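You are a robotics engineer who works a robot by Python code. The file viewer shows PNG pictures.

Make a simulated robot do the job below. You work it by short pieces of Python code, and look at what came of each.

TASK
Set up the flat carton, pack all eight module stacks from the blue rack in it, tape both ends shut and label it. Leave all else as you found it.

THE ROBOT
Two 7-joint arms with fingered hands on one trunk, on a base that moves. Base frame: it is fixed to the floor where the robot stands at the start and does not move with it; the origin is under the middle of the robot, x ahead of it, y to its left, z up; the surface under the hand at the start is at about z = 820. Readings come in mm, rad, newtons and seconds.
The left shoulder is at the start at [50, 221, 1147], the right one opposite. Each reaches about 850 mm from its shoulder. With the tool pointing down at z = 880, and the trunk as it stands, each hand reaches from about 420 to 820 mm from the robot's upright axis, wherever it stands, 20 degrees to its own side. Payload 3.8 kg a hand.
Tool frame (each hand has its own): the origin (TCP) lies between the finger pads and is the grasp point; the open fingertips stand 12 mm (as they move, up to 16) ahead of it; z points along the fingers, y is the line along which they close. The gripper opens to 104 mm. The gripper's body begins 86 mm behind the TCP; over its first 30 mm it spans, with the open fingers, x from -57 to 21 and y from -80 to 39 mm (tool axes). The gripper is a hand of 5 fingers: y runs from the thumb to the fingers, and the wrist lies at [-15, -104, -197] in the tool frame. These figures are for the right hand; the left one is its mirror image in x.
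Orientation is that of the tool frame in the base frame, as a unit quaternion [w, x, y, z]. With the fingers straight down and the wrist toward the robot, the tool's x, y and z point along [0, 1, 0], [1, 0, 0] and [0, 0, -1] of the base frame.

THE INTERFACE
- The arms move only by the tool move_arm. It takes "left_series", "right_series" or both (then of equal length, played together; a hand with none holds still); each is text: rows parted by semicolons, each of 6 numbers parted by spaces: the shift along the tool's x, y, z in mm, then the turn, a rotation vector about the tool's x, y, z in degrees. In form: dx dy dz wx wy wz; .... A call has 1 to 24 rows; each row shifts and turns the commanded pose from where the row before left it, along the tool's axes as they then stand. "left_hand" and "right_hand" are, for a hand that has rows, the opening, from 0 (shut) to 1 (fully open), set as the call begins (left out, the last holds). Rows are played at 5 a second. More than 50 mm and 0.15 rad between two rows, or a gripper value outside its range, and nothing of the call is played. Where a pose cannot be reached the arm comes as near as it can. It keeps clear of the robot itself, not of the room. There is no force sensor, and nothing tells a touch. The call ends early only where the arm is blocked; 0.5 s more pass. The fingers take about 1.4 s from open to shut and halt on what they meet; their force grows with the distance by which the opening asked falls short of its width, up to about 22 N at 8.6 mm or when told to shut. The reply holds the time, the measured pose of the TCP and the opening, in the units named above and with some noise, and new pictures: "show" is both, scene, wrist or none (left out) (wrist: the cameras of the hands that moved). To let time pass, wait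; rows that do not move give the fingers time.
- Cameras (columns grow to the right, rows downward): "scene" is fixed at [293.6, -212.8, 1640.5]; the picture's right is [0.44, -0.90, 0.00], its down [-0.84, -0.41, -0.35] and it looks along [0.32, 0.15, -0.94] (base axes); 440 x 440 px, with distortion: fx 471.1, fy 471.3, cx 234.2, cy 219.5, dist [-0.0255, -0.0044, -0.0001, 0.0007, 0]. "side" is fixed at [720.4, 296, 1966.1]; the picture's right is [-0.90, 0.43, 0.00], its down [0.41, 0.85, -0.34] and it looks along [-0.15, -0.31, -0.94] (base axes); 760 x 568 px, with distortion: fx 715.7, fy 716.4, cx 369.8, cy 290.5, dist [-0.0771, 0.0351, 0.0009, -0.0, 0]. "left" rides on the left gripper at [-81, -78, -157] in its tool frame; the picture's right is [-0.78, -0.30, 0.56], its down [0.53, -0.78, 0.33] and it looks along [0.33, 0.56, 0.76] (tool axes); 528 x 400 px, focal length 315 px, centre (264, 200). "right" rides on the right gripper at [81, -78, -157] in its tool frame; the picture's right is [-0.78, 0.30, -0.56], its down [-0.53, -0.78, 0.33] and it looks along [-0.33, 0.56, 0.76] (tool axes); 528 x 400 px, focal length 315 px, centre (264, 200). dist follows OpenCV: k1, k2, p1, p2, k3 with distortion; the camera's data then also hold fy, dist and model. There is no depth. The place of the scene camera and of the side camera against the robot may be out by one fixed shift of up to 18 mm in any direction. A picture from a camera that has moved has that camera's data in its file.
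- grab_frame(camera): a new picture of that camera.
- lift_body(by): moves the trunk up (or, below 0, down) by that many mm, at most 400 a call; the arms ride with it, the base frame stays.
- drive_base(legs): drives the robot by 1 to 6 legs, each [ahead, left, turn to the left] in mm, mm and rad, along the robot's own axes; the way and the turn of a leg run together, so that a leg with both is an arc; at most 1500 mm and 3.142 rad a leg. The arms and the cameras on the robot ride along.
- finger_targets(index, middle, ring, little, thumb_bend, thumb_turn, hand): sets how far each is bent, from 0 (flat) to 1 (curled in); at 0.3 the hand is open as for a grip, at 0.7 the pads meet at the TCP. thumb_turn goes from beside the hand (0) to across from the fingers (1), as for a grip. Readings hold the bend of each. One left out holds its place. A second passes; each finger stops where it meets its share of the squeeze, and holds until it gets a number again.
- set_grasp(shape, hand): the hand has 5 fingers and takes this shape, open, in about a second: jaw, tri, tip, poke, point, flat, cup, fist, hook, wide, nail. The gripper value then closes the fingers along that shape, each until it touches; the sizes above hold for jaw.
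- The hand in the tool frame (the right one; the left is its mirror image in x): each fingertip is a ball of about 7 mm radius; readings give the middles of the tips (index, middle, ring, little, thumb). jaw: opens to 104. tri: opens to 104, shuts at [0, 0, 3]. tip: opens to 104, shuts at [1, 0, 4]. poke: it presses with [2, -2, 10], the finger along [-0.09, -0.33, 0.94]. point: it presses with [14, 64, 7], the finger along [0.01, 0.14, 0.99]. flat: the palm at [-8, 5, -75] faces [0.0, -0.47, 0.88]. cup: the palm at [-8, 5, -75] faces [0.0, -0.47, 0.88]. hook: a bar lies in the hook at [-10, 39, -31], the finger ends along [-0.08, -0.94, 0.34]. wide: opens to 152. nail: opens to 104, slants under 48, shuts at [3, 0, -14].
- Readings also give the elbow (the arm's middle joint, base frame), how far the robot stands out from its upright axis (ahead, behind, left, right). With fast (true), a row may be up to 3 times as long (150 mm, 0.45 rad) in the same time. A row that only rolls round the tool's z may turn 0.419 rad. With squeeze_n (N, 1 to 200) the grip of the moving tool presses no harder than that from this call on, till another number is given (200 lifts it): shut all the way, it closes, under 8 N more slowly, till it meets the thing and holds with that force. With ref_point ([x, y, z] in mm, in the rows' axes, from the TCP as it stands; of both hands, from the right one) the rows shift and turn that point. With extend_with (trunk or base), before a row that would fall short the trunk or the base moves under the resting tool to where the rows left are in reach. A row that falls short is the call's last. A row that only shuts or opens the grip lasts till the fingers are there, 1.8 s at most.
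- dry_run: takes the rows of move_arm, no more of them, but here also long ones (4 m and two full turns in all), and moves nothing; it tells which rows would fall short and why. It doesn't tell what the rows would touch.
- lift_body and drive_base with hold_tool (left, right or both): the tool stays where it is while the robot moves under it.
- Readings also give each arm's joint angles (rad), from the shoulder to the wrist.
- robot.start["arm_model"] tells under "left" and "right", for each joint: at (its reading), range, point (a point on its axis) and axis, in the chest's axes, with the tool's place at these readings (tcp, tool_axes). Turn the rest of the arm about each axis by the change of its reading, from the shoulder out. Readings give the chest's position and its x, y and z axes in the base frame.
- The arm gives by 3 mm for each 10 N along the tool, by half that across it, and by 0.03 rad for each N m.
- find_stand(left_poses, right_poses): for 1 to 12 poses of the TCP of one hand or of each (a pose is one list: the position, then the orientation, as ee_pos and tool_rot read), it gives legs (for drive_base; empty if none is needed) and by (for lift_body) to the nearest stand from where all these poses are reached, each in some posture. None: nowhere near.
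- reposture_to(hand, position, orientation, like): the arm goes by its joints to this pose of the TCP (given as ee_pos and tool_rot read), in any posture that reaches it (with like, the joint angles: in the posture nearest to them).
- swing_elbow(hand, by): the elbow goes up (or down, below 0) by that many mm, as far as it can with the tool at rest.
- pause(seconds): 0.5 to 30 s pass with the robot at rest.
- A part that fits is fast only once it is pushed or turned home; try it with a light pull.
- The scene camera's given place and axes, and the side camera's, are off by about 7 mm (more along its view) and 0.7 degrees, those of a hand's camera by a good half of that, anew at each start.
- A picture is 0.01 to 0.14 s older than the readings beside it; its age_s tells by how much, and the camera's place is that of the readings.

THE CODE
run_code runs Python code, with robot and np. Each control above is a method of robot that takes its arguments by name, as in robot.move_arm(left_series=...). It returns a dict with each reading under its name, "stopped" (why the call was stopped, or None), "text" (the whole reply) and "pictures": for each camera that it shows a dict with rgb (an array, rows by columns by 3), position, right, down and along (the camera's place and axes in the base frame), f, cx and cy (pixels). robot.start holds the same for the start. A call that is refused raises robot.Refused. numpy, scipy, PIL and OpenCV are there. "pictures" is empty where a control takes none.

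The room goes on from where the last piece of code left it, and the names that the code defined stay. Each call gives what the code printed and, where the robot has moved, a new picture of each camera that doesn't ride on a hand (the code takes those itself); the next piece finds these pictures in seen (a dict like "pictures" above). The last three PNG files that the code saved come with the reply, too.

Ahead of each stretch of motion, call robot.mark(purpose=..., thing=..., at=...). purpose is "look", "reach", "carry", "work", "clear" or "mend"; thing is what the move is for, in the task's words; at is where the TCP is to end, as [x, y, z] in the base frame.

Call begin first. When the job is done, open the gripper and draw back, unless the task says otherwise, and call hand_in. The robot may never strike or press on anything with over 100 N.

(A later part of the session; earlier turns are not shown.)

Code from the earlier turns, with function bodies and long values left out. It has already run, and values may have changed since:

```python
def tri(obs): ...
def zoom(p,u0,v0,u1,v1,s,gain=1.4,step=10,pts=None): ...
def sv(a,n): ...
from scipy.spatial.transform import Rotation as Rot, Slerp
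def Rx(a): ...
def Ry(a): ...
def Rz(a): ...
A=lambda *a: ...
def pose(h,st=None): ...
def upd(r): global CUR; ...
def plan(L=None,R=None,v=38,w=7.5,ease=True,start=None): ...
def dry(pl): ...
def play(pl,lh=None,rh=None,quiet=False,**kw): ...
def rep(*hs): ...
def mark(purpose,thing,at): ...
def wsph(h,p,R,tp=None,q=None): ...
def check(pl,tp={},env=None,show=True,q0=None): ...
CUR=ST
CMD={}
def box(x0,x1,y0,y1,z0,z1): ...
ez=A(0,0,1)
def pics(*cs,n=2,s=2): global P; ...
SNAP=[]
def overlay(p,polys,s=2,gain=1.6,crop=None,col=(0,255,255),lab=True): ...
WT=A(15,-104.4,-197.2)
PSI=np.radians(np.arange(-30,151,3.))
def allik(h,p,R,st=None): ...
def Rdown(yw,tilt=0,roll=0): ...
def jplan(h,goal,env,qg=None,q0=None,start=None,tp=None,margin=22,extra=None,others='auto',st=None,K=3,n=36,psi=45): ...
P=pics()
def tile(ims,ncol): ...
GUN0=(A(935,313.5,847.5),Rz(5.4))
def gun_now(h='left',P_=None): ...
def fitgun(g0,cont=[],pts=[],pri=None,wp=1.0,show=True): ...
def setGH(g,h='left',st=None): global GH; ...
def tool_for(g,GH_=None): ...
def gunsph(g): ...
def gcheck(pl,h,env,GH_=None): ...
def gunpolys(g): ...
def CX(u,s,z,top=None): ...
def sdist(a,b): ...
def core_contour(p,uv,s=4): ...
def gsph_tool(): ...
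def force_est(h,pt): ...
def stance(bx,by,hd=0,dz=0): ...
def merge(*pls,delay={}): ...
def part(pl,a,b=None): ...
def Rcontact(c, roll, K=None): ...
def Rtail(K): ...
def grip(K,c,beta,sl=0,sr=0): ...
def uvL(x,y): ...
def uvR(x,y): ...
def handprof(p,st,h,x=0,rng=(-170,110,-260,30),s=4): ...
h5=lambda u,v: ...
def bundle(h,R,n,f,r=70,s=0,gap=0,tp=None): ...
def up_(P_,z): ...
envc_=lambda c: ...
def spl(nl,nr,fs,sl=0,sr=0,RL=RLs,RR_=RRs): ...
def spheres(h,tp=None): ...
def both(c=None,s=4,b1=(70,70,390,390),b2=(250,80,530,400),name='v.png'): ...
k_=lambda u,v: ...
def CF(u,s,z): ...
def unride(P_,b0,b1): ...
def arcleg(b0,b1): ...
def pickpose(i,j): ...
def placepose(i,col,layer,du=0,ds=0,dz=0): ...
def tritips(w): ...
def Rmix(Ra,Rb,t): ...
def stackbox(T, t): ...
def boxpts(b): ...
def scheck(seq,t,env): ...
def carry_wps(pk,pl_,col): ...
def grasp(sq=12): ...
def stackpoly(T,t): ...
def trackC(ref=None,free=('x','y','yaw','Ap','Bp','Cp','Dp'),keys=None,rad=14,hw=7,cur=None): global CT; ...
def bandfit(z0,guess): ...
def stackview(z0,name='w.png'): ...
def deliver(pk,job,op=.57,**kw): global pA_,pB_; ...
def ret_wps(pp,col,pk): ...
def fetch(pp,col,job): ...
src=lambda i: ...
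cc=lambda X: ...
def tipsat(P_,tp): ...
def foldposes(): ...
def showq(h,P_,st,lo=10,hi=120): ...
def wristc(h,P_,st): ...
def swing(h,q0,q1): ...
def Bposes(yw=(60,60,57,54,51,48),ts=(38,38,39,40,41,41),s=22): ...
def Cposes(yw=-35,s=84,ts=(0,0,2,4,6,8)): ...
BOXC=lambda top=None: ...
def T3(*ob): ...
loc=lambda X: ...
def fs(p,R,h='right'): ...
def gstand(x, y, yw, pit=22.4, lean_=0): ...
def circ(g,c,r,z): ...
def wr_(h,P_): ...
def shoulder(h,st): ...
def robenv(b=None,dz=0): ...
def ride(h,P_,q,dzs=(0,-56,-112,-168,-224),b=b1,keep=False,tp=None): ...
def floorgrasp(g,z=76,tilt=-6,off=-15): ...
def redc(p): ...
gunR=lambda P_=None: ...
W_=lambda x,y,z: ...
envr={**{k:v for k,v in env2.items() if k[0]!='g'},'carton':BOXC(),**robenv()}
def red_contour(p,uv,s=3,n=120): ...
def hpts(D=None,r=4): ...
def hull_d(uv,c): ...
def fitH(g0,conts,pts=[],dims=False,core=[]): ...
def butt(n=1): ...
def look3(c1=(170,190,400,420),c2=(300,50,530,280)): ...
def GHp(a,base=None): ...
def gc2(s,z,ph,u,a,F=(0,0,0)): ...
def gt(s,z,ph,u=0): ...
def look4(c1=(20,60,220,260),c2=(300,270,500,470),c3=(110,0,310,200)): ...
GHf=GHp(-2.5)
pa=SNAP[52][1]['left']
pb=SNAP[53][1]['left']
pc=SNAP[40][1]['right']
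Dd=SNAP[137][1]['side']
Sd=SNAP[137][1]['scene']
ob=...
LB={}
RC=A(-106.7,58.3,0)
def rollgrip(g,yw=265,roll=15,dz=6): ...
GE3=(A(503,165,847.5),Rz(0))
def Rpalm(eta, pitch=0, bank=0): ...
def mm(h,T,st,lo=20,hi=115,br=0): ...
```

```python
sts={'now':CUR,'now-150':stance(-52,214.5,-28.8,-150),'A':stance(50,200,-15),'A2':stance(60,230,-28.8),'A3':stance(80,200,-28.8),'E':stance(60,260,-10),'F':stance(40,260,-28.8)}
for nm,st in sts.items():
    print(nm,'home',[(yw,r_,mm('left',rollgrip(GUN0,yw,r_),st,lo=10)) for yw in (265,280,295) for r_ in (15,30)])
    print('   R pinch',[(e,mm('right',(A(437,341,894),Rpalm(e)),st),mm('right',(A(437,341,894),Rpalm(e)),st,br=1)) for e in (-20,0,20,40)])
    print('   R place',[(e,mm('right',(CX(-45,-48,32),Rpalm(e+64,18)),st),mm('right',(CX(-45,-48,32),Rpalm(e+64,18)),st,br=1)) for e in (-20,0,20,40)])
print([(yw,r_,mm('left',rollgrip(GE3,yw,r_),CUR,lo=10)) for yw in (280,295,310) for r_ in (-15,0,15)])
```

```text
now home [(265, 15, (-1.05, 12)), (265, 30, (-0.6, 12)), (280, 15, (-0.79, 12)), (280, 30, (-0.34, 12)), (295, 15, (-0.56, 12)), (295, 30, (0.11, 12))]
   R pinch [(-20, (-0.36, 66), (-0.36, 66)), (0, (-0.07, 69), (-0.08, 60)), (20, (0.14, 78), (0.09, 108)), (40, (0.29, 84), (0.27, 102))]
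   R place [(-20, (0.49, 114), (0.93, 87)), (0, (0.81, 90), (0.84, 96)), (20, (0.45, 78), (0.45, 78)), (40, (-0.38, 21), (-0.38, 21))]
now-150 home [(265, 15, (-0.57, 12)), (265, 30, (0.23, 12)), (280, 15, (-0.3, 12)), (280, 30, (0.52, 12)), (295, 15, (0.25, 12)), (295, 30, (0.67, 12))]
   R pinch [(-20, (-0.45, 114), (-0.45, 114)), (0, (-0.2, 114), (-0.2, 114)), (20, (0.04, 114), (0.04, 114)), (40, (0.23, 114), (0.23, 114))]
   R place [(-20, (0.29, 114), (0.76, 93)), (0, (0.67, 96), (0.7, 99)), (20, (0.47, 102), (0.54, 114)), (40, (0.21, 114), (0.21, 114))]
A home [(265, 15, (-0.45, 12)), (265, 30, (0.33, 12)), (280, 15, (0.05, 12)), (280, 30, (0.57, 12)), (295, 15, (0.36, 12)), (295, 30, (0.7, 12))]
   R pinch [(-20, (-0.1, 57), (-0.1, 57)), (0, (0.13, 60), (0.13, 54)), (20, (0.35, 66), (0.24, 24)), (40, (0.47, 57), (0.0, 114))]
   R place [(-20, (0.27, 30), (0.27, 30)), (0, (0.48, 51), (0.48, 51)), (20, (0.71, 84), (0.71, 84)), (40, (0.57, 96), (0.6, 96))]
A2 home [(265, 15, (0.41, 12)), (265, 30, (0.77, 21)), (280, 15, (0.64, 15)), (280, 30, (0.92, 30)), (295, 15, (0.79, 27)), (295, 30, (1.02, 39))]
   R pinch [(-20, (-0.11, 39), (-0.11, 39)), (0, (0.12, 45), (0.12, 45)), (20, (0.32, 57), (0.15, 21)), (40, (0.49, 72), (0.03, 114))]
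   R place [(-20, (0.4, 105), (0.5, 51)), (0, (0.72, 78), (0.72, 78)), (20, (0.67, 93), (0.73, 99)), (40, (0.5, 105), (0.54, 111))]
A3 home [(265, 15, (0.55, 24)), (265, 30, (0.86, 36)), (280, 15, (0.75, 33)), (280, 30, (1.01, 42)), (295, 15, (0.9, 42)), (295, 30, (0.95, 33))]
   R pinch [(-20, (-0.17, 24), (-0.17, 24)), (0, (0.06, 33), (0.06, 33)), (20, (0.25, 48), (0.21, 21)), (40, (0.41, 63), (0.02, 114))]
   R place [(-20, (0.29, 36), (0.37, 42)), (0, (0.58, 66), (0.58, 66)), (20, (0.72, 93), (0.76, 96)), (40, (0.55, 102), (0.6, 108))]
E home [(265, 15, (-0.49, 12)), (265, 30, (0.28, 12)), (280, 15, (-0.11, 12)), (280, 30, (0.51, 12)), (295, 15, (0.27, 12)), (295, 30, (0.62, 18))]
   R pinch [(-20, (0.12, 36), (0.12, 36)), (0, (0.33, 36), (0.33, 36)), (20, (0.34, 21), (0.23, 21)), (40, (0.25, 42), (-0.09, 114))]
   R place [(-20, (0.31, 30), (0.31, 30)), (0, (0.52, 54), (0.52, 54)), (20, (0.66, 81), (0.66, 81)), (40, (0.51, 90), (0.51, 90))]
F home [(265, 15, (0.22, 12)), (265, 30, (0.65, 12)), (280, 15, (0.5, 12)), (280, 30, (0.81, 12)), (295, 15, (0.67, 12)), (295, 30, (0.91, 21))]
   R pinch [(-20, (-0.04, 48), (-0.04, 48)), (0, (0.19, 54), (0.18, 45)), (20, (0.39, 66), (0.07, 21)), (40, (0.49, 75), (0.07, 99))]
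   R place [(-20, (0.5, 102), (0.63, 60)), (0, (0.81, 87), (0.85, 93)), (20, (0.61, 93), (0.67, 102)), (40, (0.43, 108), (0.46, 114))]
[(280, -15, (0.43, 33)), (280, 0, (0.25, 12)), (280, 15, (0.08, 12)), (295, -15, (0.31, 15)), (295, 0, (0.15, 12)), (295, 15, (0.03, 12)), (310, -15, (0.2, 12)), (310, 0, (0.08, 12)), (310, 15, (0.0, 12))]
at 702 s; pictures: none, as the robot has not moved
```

```python
GH=GHf; tpW=np.array(CUR['left_fingertips'],float)
envr={**envr,**robenv()}; envr['label']=box(424,545,300,384,888,898); print(list(envr))
GE3=(A(503,163,847.5),Rz(0))
TA=tool_for((GE3[0]+A(0,0,48),GE3[1]))
r0=CMD['right']; pr=pose('right')
Rw=[(pr[0]+A(-8,-6,22),pr[1]),(A(335,-105,975),Rz(-4)@pr[1])]
pR=plan(R=Rw,v=[14,30],w=5); oR=check(pR,env=envr); print(dry(pR))
Wr,Nr=wsph('right',*Rw[-1],None,oR['right'][-1])
def plen(pl_,h='left'):
    g=np.array([gun_now(P_=w)[0] for w in pl_[h]]); return round(np.linalg.norm(np.diff(g,axis=0),axis=1).sum())
Q,M,El=allik('left',*TA); C={}
for ps,br in ((90,0),(105,0),(100,1)):
    i=np.abs(PSI-np.radians(ps)).argmin(); qb=Q[i,br]; print(ps,br,qb.round(2),M[i,br].round(2))
    w_=jplan('left',TA,envr,qg=qb,tp=tpW,extra=gsph_tool(),margin=34,others=Wr); p_=plan(L=w_,v=36,w=7); C[ps,br]=(w_,p_)
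    print(len(p_['left']),plen(p_),[gun_now(P_=w)[0].round().tolist() for w in w_]); gcheck(p_,'left',envr); o=check(p_,env=envr); print(dry(p_)[:200])
    print('gravity in gun frame',[(-gun_now(P_=w)[1][2]).round(1).tolist() for w in w_])
```

```text
['table', 'disp', 'board', 'rack', 'carton', 'base', 'link', 'chest', 'label']
right 8 rows, ik err 0.3 q [ 0.26  0.7  -0.26  2.34  0.63 -0.79  0.18] {'carton': (-14, 'tip', 0)}
hand-hand 228 at row 2
every row is in reach
90 0 [ 1.32  0.76 -1.53  2.16  1.44 -1.94  0.38] 0.06
jplan left len 580 mm 190 deg clear short by 0 min 17 qg [ 1.32  0.76 -1.53  2.16  1.44 -1.94  0.38]
29 484 [[560.0, 168.0, 903.0], [542.0, 248.0, 930.0], [544.0, 307.0, 970.0], [557.0, 317.0, 1000.0], [568.0, 273.0, 1005.0], [553.0, 202.0, 972.0], [503.0, 163.0, 895.0]]
gun clearance {'disp': (17, 28), 'carton': (33, 0), 'label': (29, 28)}
left 29 rows, ik err 0.2 q [ 1.93  0.64 -2.13  2.16  1.73 -1.51  0.38] {'table': (36, 'finger', 28)}
hand-hand 50 at row 28
every row is in reach
gravity in gun frame [[1.0, -0.1, -0.1], [0.9, 0.3, -0.2], [0.7, 0.5, -0.4], [0.5, 0.7, -0.6], [0.2, 0.6, -0.8], [0.0, 0.3, -0.9], [0.0, -0.0, -1.0]]
105 0 [ 1.65  0.73 -1.85  2.16  1.59 -1.73  0.4 ] 0.28
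jplan left len 577 mm 190 deg clear short by 0 min 17 qg [ 1.65  0.73 -1.85  2.16  1.59 -1.73  0.4 ]
29 483 [[566.0, 169.0, 902.0], [551.0, 248.0, 930.0], [553.0, 306.0, 970.0], [566.0, 316.0, 999.0], [576.0, 272.0, 1004.0], [557.0, 200.0, 971.0], [503.0, 163.0, 895.0]]
gun clearance {'disp': (17, 28), 'carton': (33, 0), 'label': (29, 27)}
left 29 rows, ik err 0.2 q [ 2.01  0.59 -2.21  2.16  1.78 -1.44  0.36] {'table': (36, 'finger', 28)}
hand-hand 50 at row 28
every row is in reach
gravity in gun frame [[1.0, -0.1, -0.1], [0.9, 0.3, -0.2], [0.7, 0.6, -0.4], [0.5, 0.6, -0.6], [0.2, 0.5, -0.8], [0.0, 0.3, -1.0], [0.0, -0.0, -1.0]]
100 1 [ 1.52  0.75 -1.73  2.16 -1.61  1.81 -2.75] 0.19
jplan left len 869 mm 282 deg clear short by 2 min 17 qg [ 1.52  0.75 -1.73  2.16 -1.61  1.81 -2.75]
41 922 [[668.0, 89.0, 942.0], [650.0, 115.0, 1032.0], [549.0, 179.0, 1122.0], [420.0, 274.0, 1156.0], [356.0, 339.0, 1073.0], [438.0, 274.0, 956.0], [503.0, 163.0, 895.0]]
gun clearance {'disp': (15, 39), 'carton': (31, 0), 'label': (28, 39)}
left 41 rows, ik err 11.2 q [ 1.33  0.76 -1.53  2.16 -1.7   1.94 -2.76] {'table': (36, 'finger', 40), 'disp': (34, 'forearm', 6), 'link': (15, 'forearm', 21), 'chest': (-45, 'forearm', 21), 'label': (32, 'forearm', 6)}
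hand-hand 19 at row 23
every row is in reach
gravity in gun frame [[0.7, -0.4, 0.6], [0.3, -0.4, 0.9], [-0.1, -0.6, 0.8], [-0.3, -0.9, 0.4], [-0.2, -0.9, -0.4], [0.0, -0.4, -0.9], [0.0, -0.0, -1.0]]
at 702 s; pictures: scene, side
```

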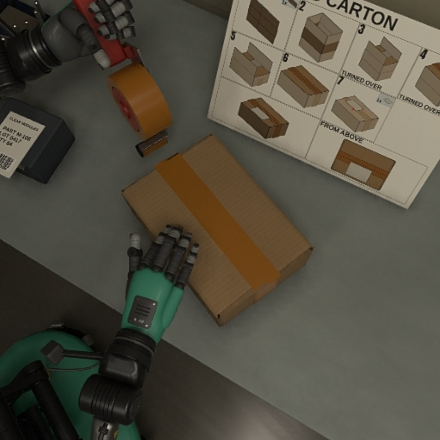

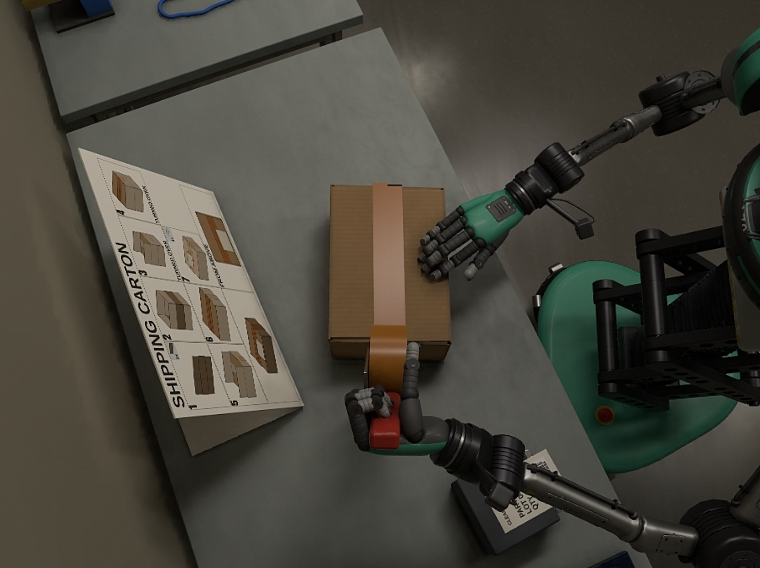

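```python
w_=C[105,0][0]
rc=lambda T:gun_now(P_=T)[0]+gun_now(P_=T)[1]@RC
a_,b_=rc(CMD['left']),rc(TA); print(a_,b_,[rc(w).round().tolist() for w in w_])
ts=[.08,.22,.40,.60,.78,.92,1.]
w2=[]
for w,t in zip(w_,ts):
    tgt=a_+(b_-a_)*t+A(10,12,0)*np.sin(np.pi*t)+ez*55*np.sin(np.pi*t**1.2); w2.append((w[0]+.75*(tgt-rc(w)),w[1]))
pL=plan(L=w2,v=32,w=6.5); pl=merge(pL,pR)
print(len(pl['left']),plen(pL),[gun_now(P_=w)[0].round().tolist() for w in w2]); gcheck(pl,'left',envr); o=check(pl,env=envr); print(dry(pl)[:300]); print(np.array(o['left'])[::4].round(2))
print('gun-right',min(round(sdist(wsph('right',*r_)[0],gunsph(gun_now('left',x)))[0]) for x,r_ in zip(pl['left'],pl['right'])))
```

```text
[ 597.49  107.87 1023.54] [396.3 221.3 895.5] [[552.0, 126.0, 1015.0], [513.0, 168.0, 1014.0], [486.0, 215.0, 1015.0], [470.0, 242.0, 1010.0], [459.0, 239.0, 993.0], [438.0, 217.0, 957.0], [396.0, 221.0, 895.0]]
31 371 [[589.0, 165.0, 907.0], [586.0, 227.0, 937.0], [583.0, 268.0, 974.0], [578.0, 275.0, 993.0], [566.0, 246.0, 981.0], [540.0, 199.0, 945.0], [503.0, 163.0, 895.0]]
gun clearance {'disp': (17, 29), 'carton': (35, 0), 'label': (29, 30)}
left 31 rows, ik err 224.2 q [ 2.57 -0.1  -2.53  2.19 -0.58  0.78  2.96] {'table': (36, 'finger', 30)}
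right 31 rows, ik err 0.3 q [ 0.26  0.7  -0.26  2.34  0.63 -0.79  0.18] {'carton': (-14, 'tip', 0)}
hand-hand 120 at row 26
every row is in reach
[[ 0.68  0.92 -0.41  1.71  0.6  -0.02  2.45]
 [ 1.53  1.22 -1.37  1.79  0.77 -0.06  2.4 ]
 [ 2.61  0.99 -2.53  1.84  0.34  0.1   2.96]
 [ 2.92  0.76 -2.53  2.    0.15  0.26  2.96]
 [ 2.93  0.57 -2.53  2.06 -0.06  0.46  2.96]
 [ 2.85  0.39 -2.53  2.09 -0.23  0.6   2.96]
 [ 2.73  0.19 -2.53  2.14 -0.37  0.68  2.96]
 [ 2.61 -0.03 -2.53  2.17 -0.52  0.75  2.96]]
gun-right 108
at 702 s; pictures: scene, side
```

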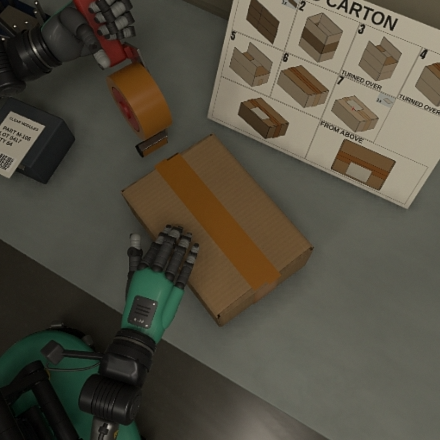

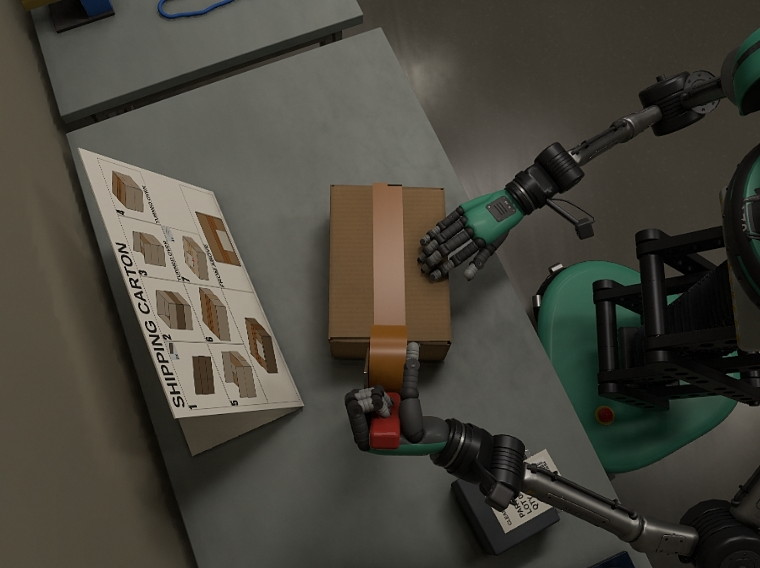

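```python
pL=plan(L=w_,v=34,w=6.5); pl=merge(pL,pR); o=check(pl,env=envr); gcheck(pl,'left',envr); d=dry(pl); print(d); assert 'every' in d
k=len(pl['left'])//2
Ba=butt(); mark('carry','tape gun',TA[0]); r=play(part(pl,0,k)); Bb=butt(); print(Ba,Bb,CUR['left_bend'])
if not r['stopped'] and min(CUR['left_bend'][:3])>.93 and np.abs(Bb[:2]-Ba[:2]).max()<14 and CUR['left_joint angles'][5]<0:
    play(part(pl,k)); print(butt(),CUR['left_bend'],CUR['left_elbow'])
pics(n=3); gp=gunpolys(gun_now())
sv(tile([overlay(P['scene'],gp,3,1.8,(0,80,300,380)),overlay(P['side'],gp,3,1.8,(340,230,640,530))],2),'v.png'); sv(overlay(P['left'],gp,2,1.8),'w.png')
```

```text
left 31 rows, ik err 0.2 q [ 2.    0.59 -2.2   2.16  1.78 -1.45  0.36] {'table': (36, 'finger', 30)}
right 31 rows, ik err 0.3 q [ 0.26  0.7  -0.26  2.34  0.63 -0.79  0.18] {'carton': (-14, 'tip', 0)}
hand-hand 124 at row 27
gun clearance {'disp': (17, 30), 'carton': (33, 0), 'label': (29, 29)}
every row is in reach
left t=706.4 pos [ 430.7  103.2 1058. ] err [ 3.76  1.49 -0.37] rot err [-0.04  0.36 -0.17] w 72.7 bend [1.0, 1.0, 0.98, 0.94, 0.0, 1.0] q [ 1.85  1.28 -1.53  2.05  1.82 -0.9   0.91]
right t=706.4 pos [ 333.8 -103.9  975.8] err [-1.2  1.1  0.8] rot err [-0.09 -0.05  0.02] w 43.8 bend [0.27, 0.27, 0.28, 0.32, 0.33, 0.16] q [ 0.24  0.69 -0.25  2.36  0.63 -0.8   0.17]
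[  32.3   79.5 3953.4] [  33.3   75.1 4482.7] [1.0, 1.0, 0.98, 0.94, 0.0, 1.0]
left t=710.2 pos [261.1 250.8 857. ] err [ 3.22  1.1  -0.43] rot err [1.19 0.57 0.15] w 72.8 bend [1.0, 1.0, 0.98, 0.94, 0.0, 1.0] q [ 1.72  0.7  -1.94  2.14  1.64 -1.67  0.38]
right t=710.2 pos [ 333.7 -103.9  975.8] err [-1.3  1.1  0.8] rot err [-0.09 -0.05  0.02] w 43.8 bend [0.27, 0.27, 0.28, 0.3, 0.33, 0.16] q [ 0.23  0.69 -0.25  2.35  0.63 -0.79  0.17]
[  31.4   72.8 5060.3] [1.0, 1.0, 0.98, 0.94, 0.0, 1.0] [387.7, 414.5, 1141.8]
at 710 s; pictures: scene, side, v.png, w.png
```

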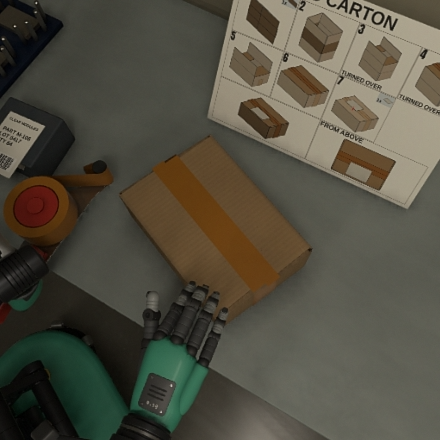

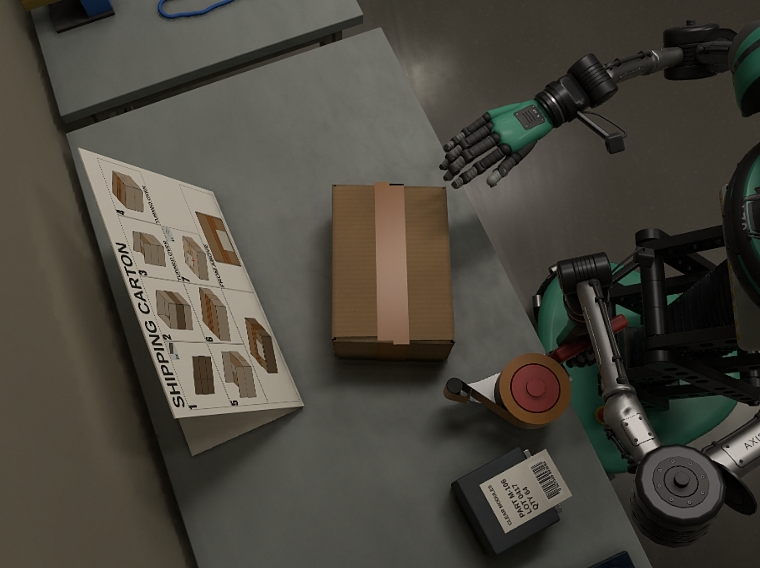

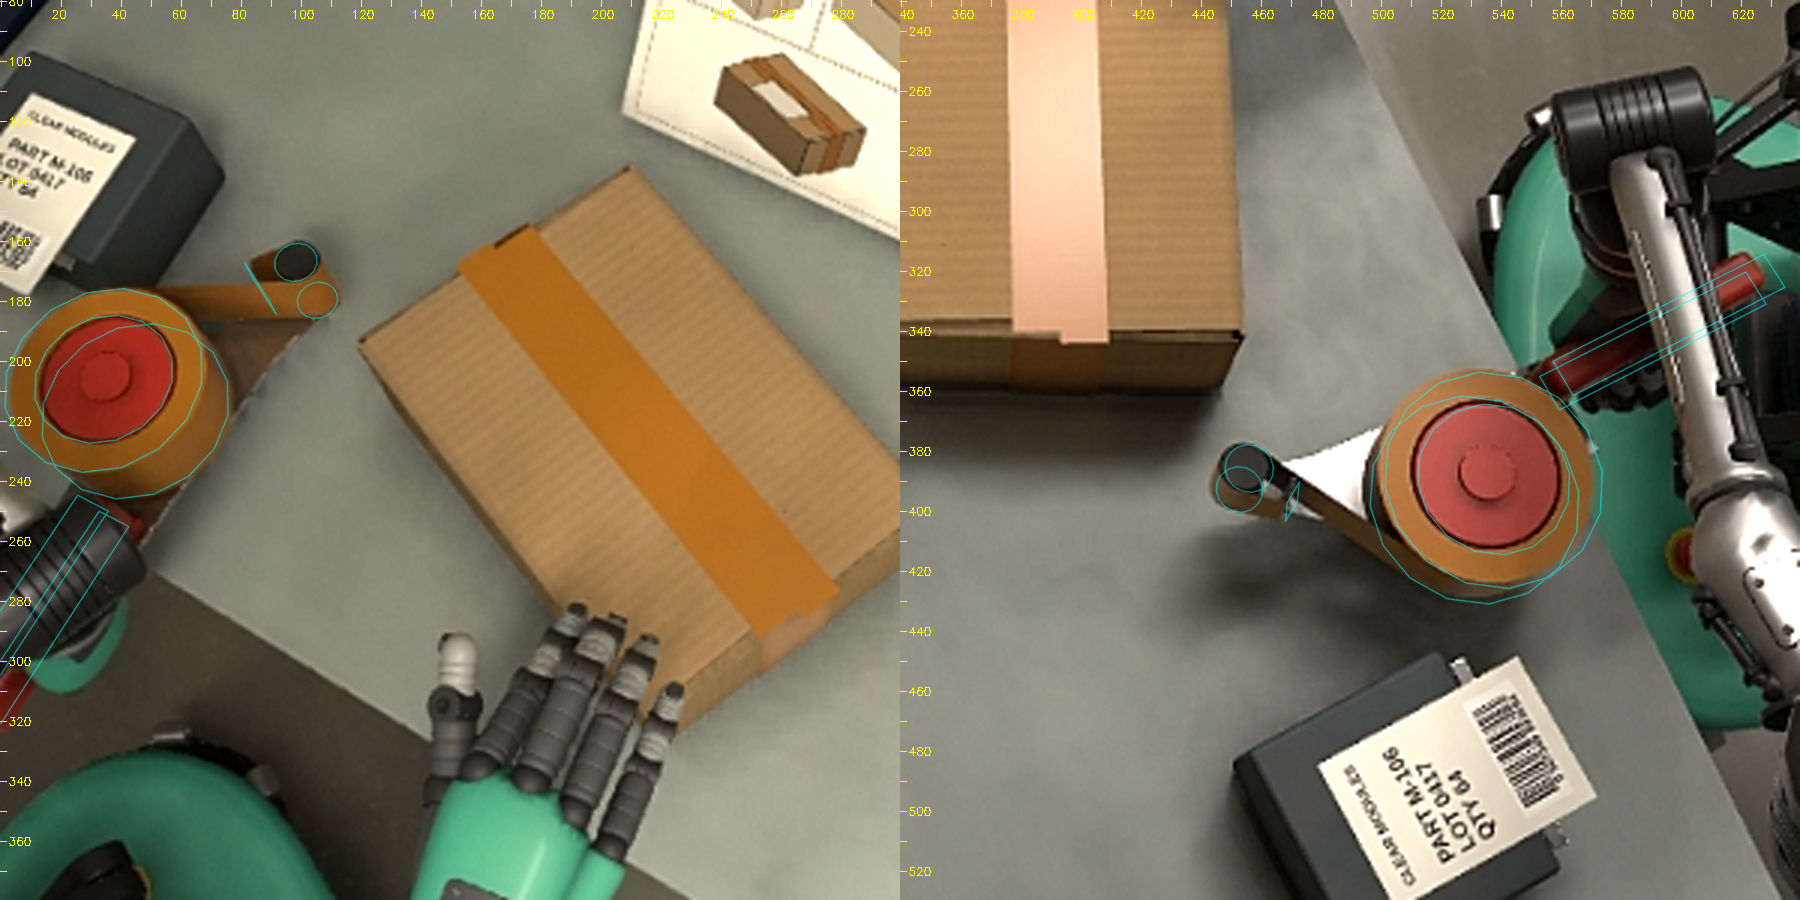

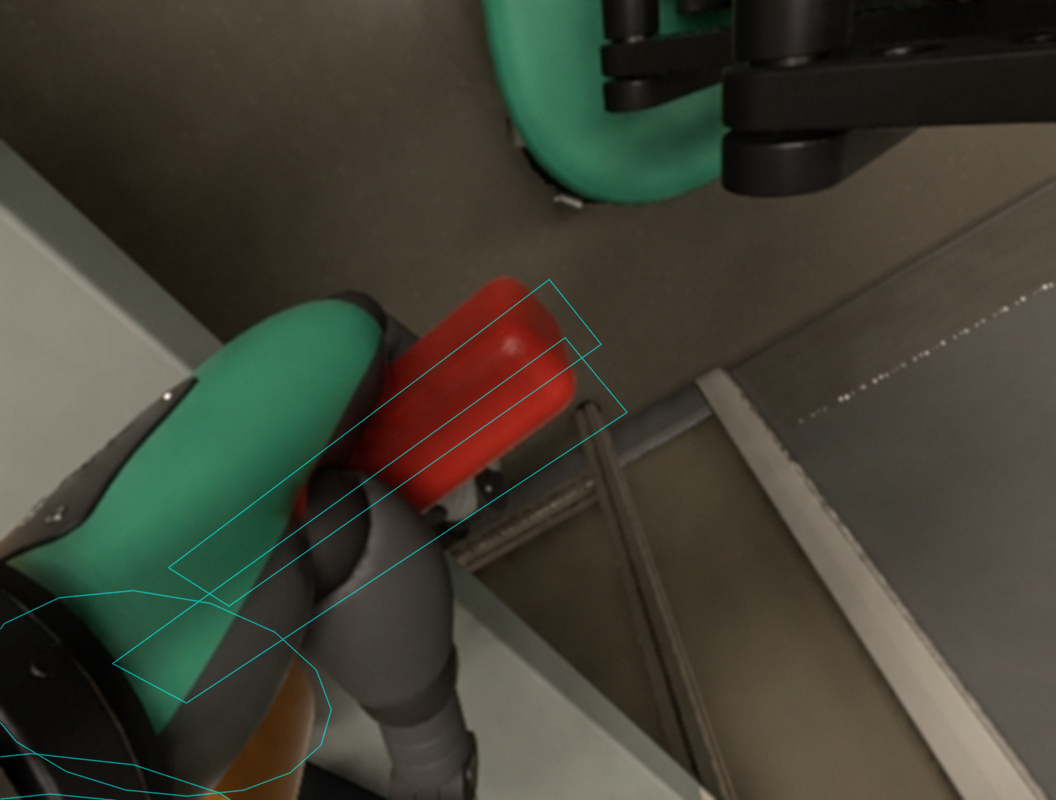

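```python
pics(n=8); S_,D_=P['scene'],P['side']
sv(tile([zoom(D_,325,320,465,370,12,4.5)],1),'w.png')
g1=fitgun(gun_now(),[(S_,core_contour(S_,(25,210))),(D_,core_contour(D_,(522,390)))],[(S_,A(0,0,26),98.5,166.5),(D_,A(0,0,26),454.5,384.8),(D_,A(-294,20,11),620.5,314.5)],wp=1.5)
print(g1[0],g1[1].round(3),np.degrees(Rot.from_matrix(g1[1]).as_rotvec()))
gp=gunpolys(g1); sv(tile([overlay(S_,gp,5,1.8,(0,140,180,320)),overlay(D_,gp,4,1.8,(430,260,655,485))],2),'v.png')
```

```text
gun fit cost 7.42 roller [509.8 161.2 895.9] turn (gun axes) [-3.4 -1.6  0.8]
[509.78 161.16 895.94] [[ 1.   -0.02 -0.02]
 [ 0.02  1.    0.04]
 [ 0.02 -0.04  1.  ]] [-2.19 -1.05  0.96]
at 710 s; pictures: w.png, v.png
```

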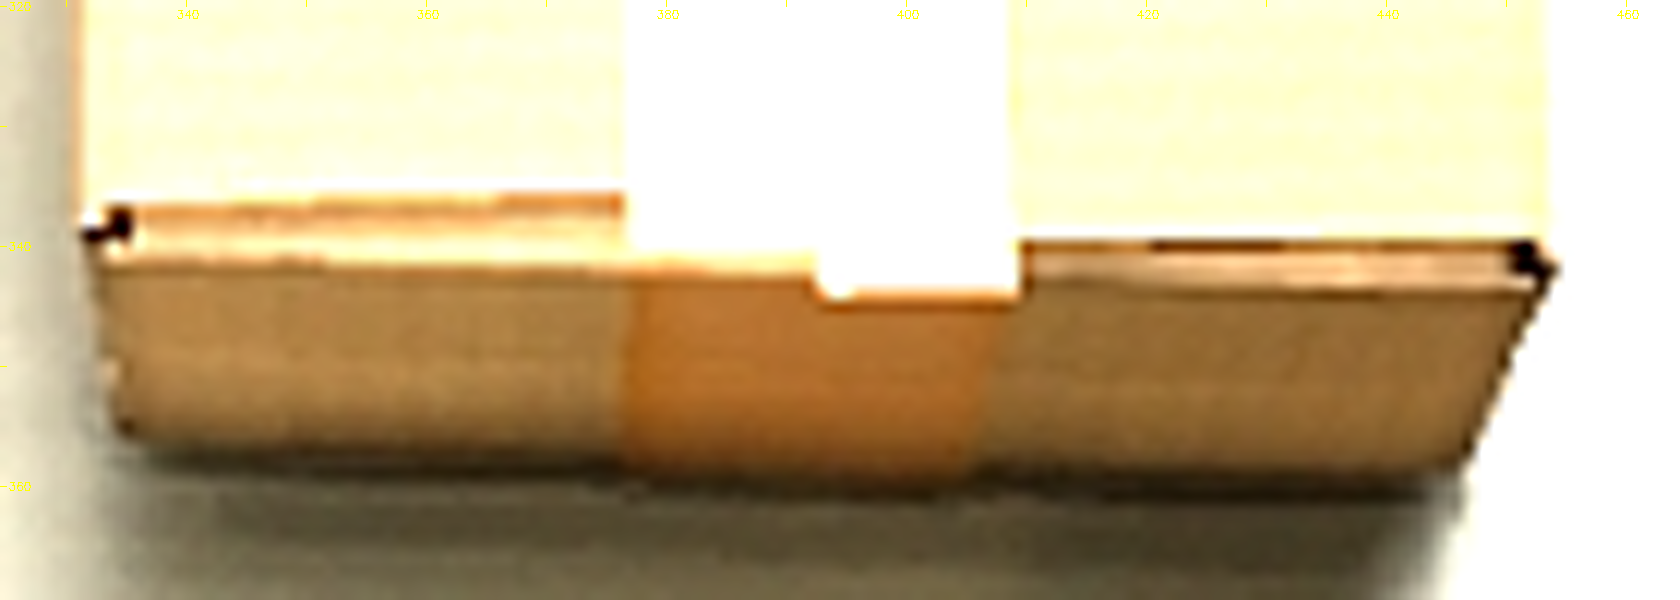

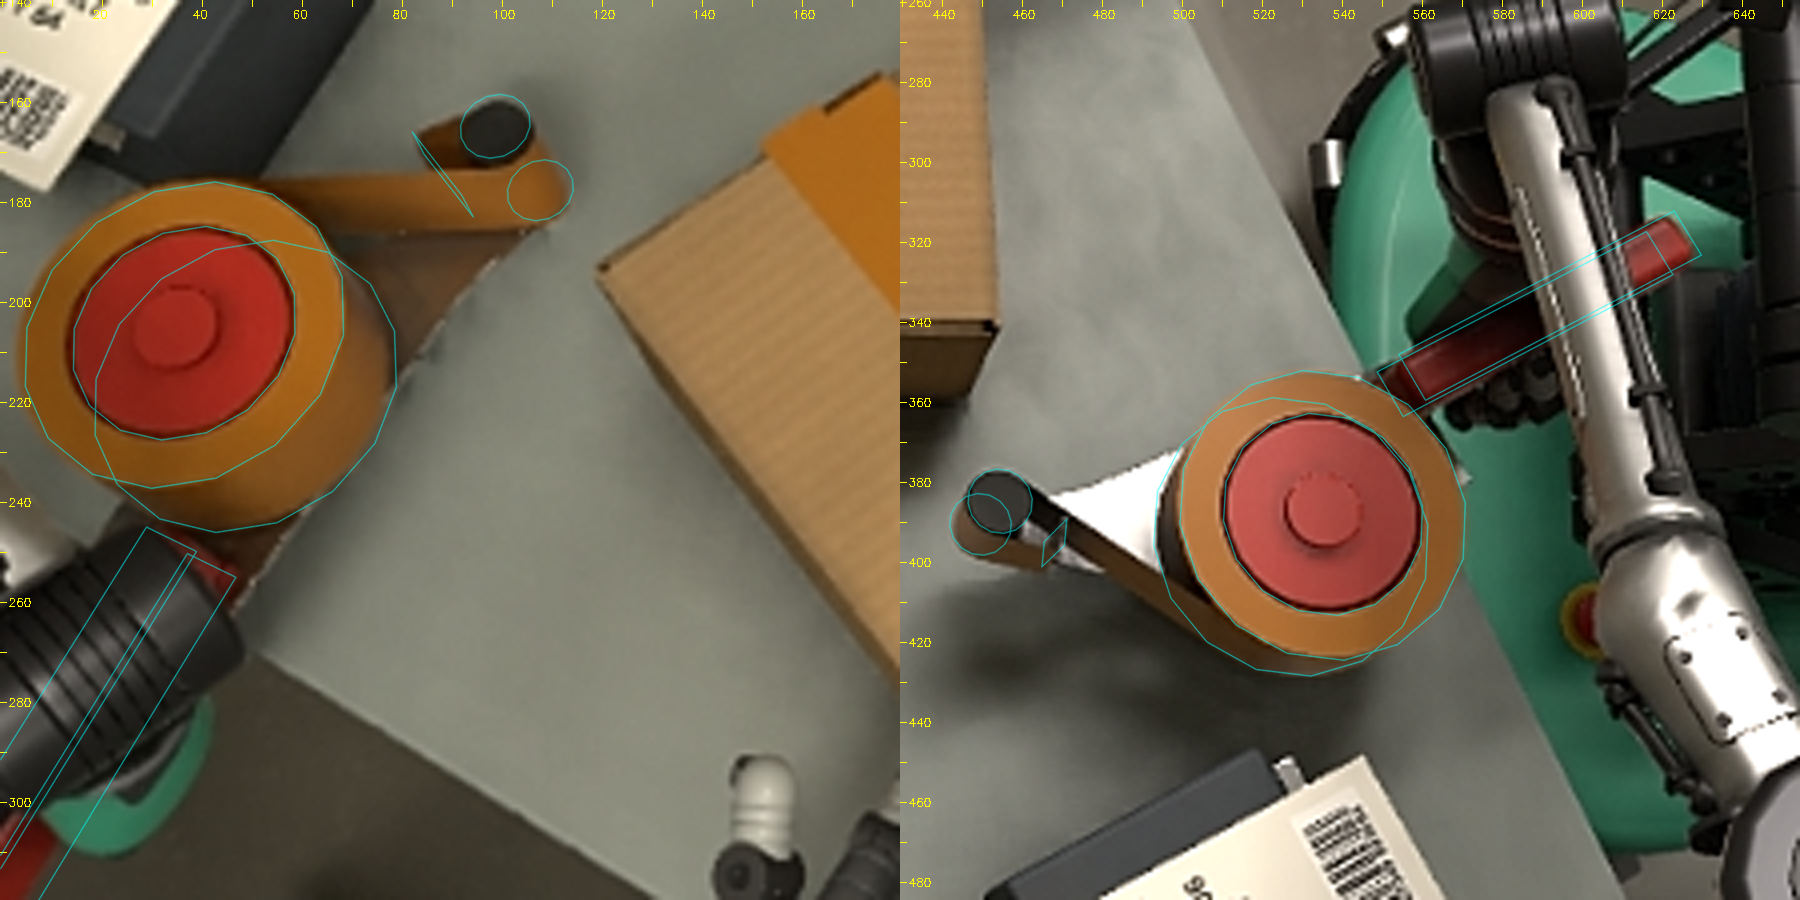

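```python
gm=(g1[0],Rot.from_rotvec(np.radians([-1.0,-.5,.9])).as_matrix()); gm=(g1[0]+g1[1]@RC-gm[1]@RC,gm[1]); setGH(gm)
GE3=(A(502,162,847.5),Rz(0.5)); Tm=tool_for(GE3); pl_,Rl_=pose('left')
# keep the present sag between commanded and reached pose out of the target, as the table will carry the gun
TD=(Tm[0]+A(0,0,-.5),Tm[1]); print(TD[0]-CMD['left'][0],np.degrees(Rot.from_matrix(TD[1]@CMD['left'][1].T).as_rotvec()))
pl=plan(L=[TD],v=11,w=3); check(pl,env=envr); d=dry(pl); print(d); assert 'every' in d
mark('carry','tape gun',TD[0]); play(pl); g=gun_now(); print(g[0],g[1].round(3),force_est('left',g[0]+g[1]@RC))
pics(n=2); gp=gunpolys(GE3); sv(tile([overlay(P['scene'],gp,5,1.8,(0,140,180,320)),overlay(P['side'],gp,4,1.8,(430,260,655,485))],2),'v.png')
```

```text
[ -4.2    4.46 -43.38] [ 2.19  1.07 -0.25]
left 5 rows, ik err 0.2 q [ 1.59  0.67 -1.96  2.08  1.53 -1.65  0.39] {'table': (11, 'finger', 4)}
hand-hand 129 at row 0
every row is in reach
left t=711.6 pos [256.  253.1 815.6] err [ 2.32 -1.07  1.55] rot err [-0.5  -0.63  0.16] w 72.8 bend [1.0, 1.0, 0.98, 0.94, 0.0, 1.0] q [ 1.66  0.67 -2.01  2.1   1.55 -1.61  0.39]
[504.19 161.91 852.08] [[ 1.   -0.01 -0.01]
 [ 0.01  1.    0.01]
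 [ 0.01 -0.01  1.  ]] (array([-0.29, -0.37,  0.09]), array([ 1.03, -0.74,  0.26]))
at 712 s; pictures: scene, side, v.png
```

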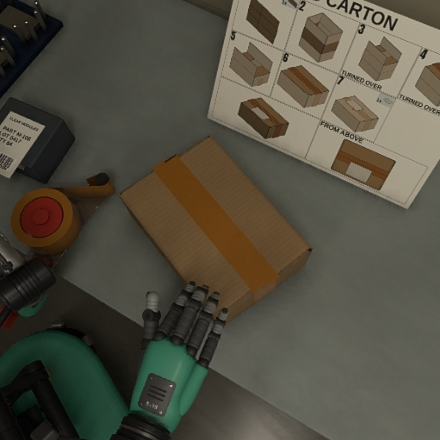

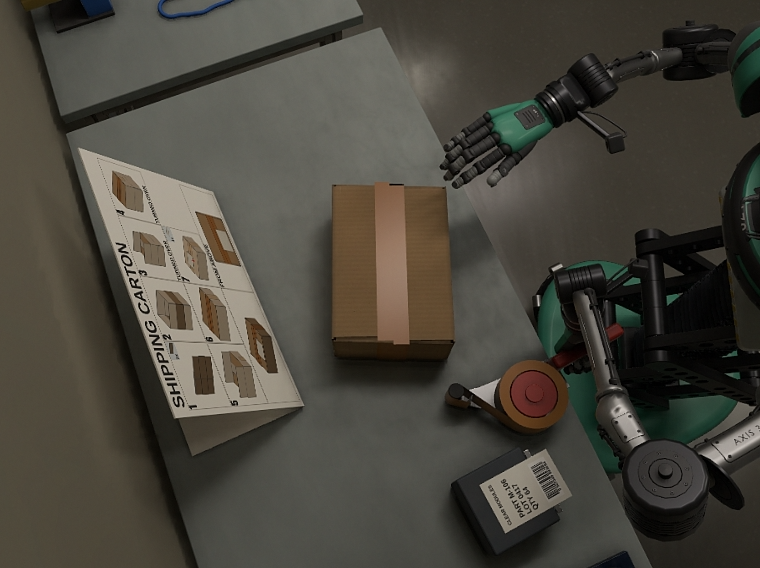

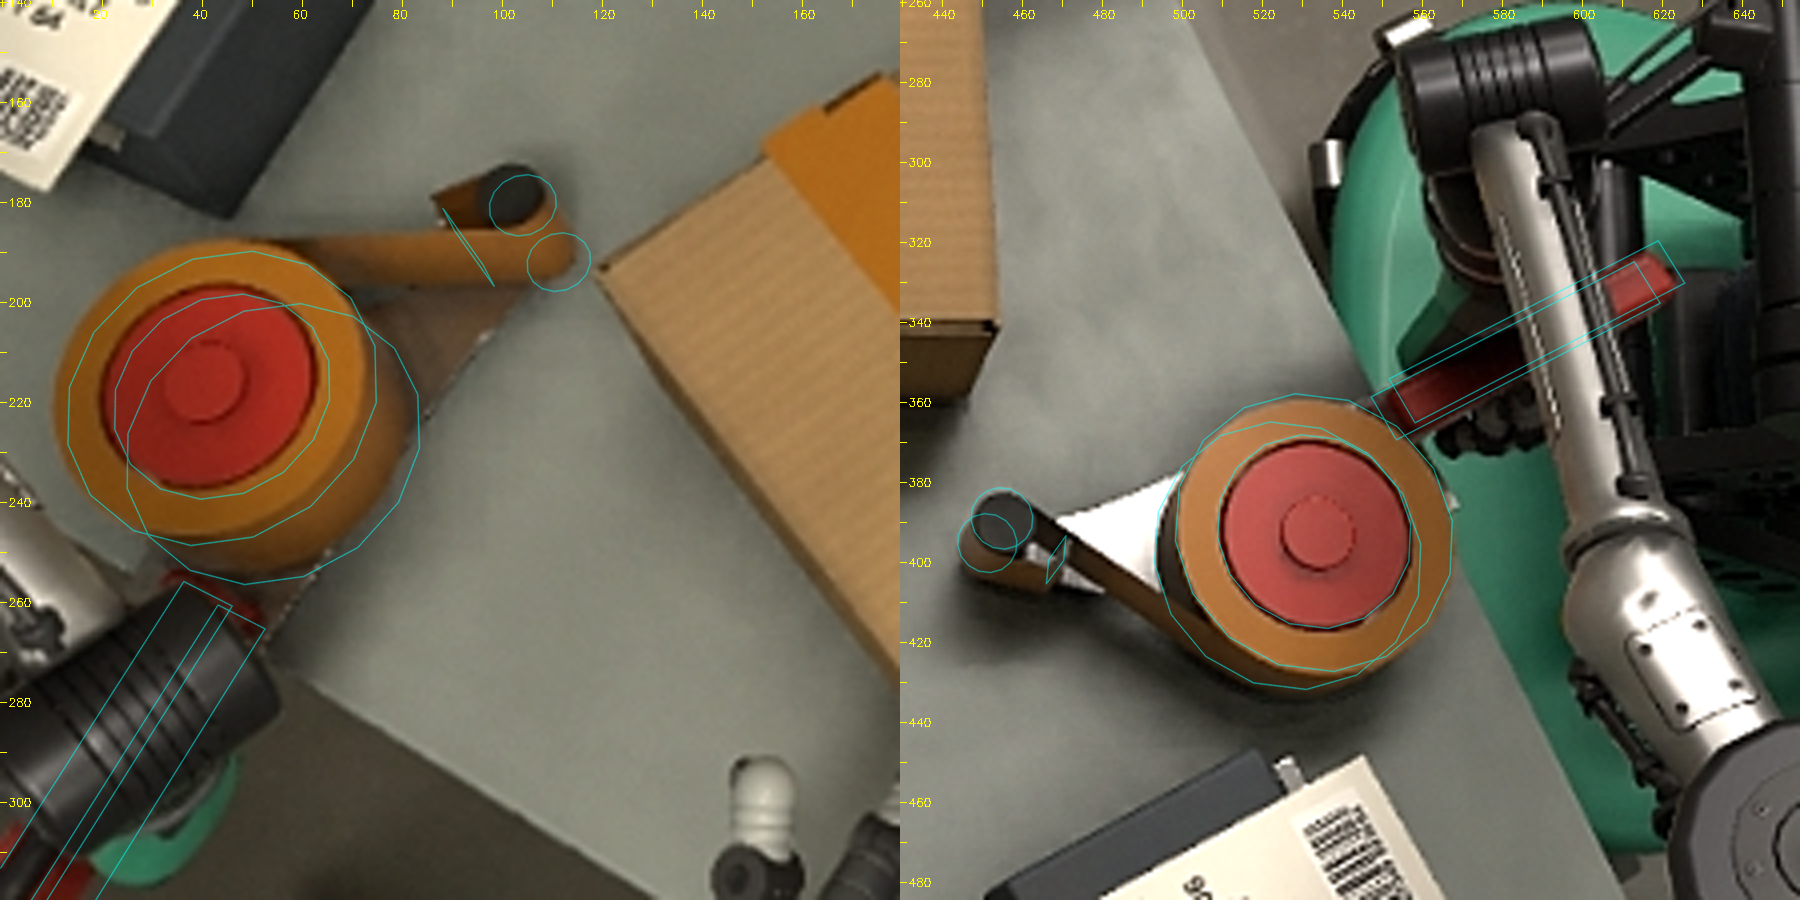

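```python
p,R=CMD['left']; play({'left':[(p+A(0,0,-4.5),R)]}); print(force_est('left',gun_now()[0]+gun_now()[1]@RC))
mark('clear','tape gun',CMD['left'][0])
r=upd(robot.set_grasp(shape='wide',hand='left')); rep('left'); print(r['stopped'],np.round(CUR['left_fingertips']).tolist())
pics(n=3); S_,D_=P['scene'],P['side']; gp=gunpolys(GE3); sv(tile([overlay(S_,gp,5,1.8,(0,140,180,320)),overlay(D_,gp,4,1.8,(430,260,655,485))],2),'v.png'); sv(overlay(P['left'],gp,2,1.8),'w.png')
```

```text
left t=712.2 pos [255.4 254.4 812.1] err [1.72 0.23 2.55] rot err [-1.41 -1.4   0.12] w 72.8 bend [1.0, 1.0, 0.98, 0.94, 0.0, 1.0] q [ 1.66  0.67 -2.01  2.1   1.53 -1.6   0.4 ]
(array([-0.82, -0.82,  0.07]), array([ 2.61, -2.61,  0.24]))
left t=713.1 pos [256.8 254.2 810. ] err [3.12 0.03 0.45] rot err [-0.19 -0.34 -0.08] w 126.9 bend [0.16, 0.18, 0.2, 0.12, 0.0, 0.86] q [ 1.65  0.66 -2.01  2.08  1.55 -1.6   0.38]
None [[-8.0, 80.0, -13.0], [11.0, 80.0, -11.0], [28.0, 73.0, -12.0], [47.0, 70.0, -28.0], [0.0, -84.0, -16.0]]
at 713 s; pictures: scene, side, v.png, w.png
```

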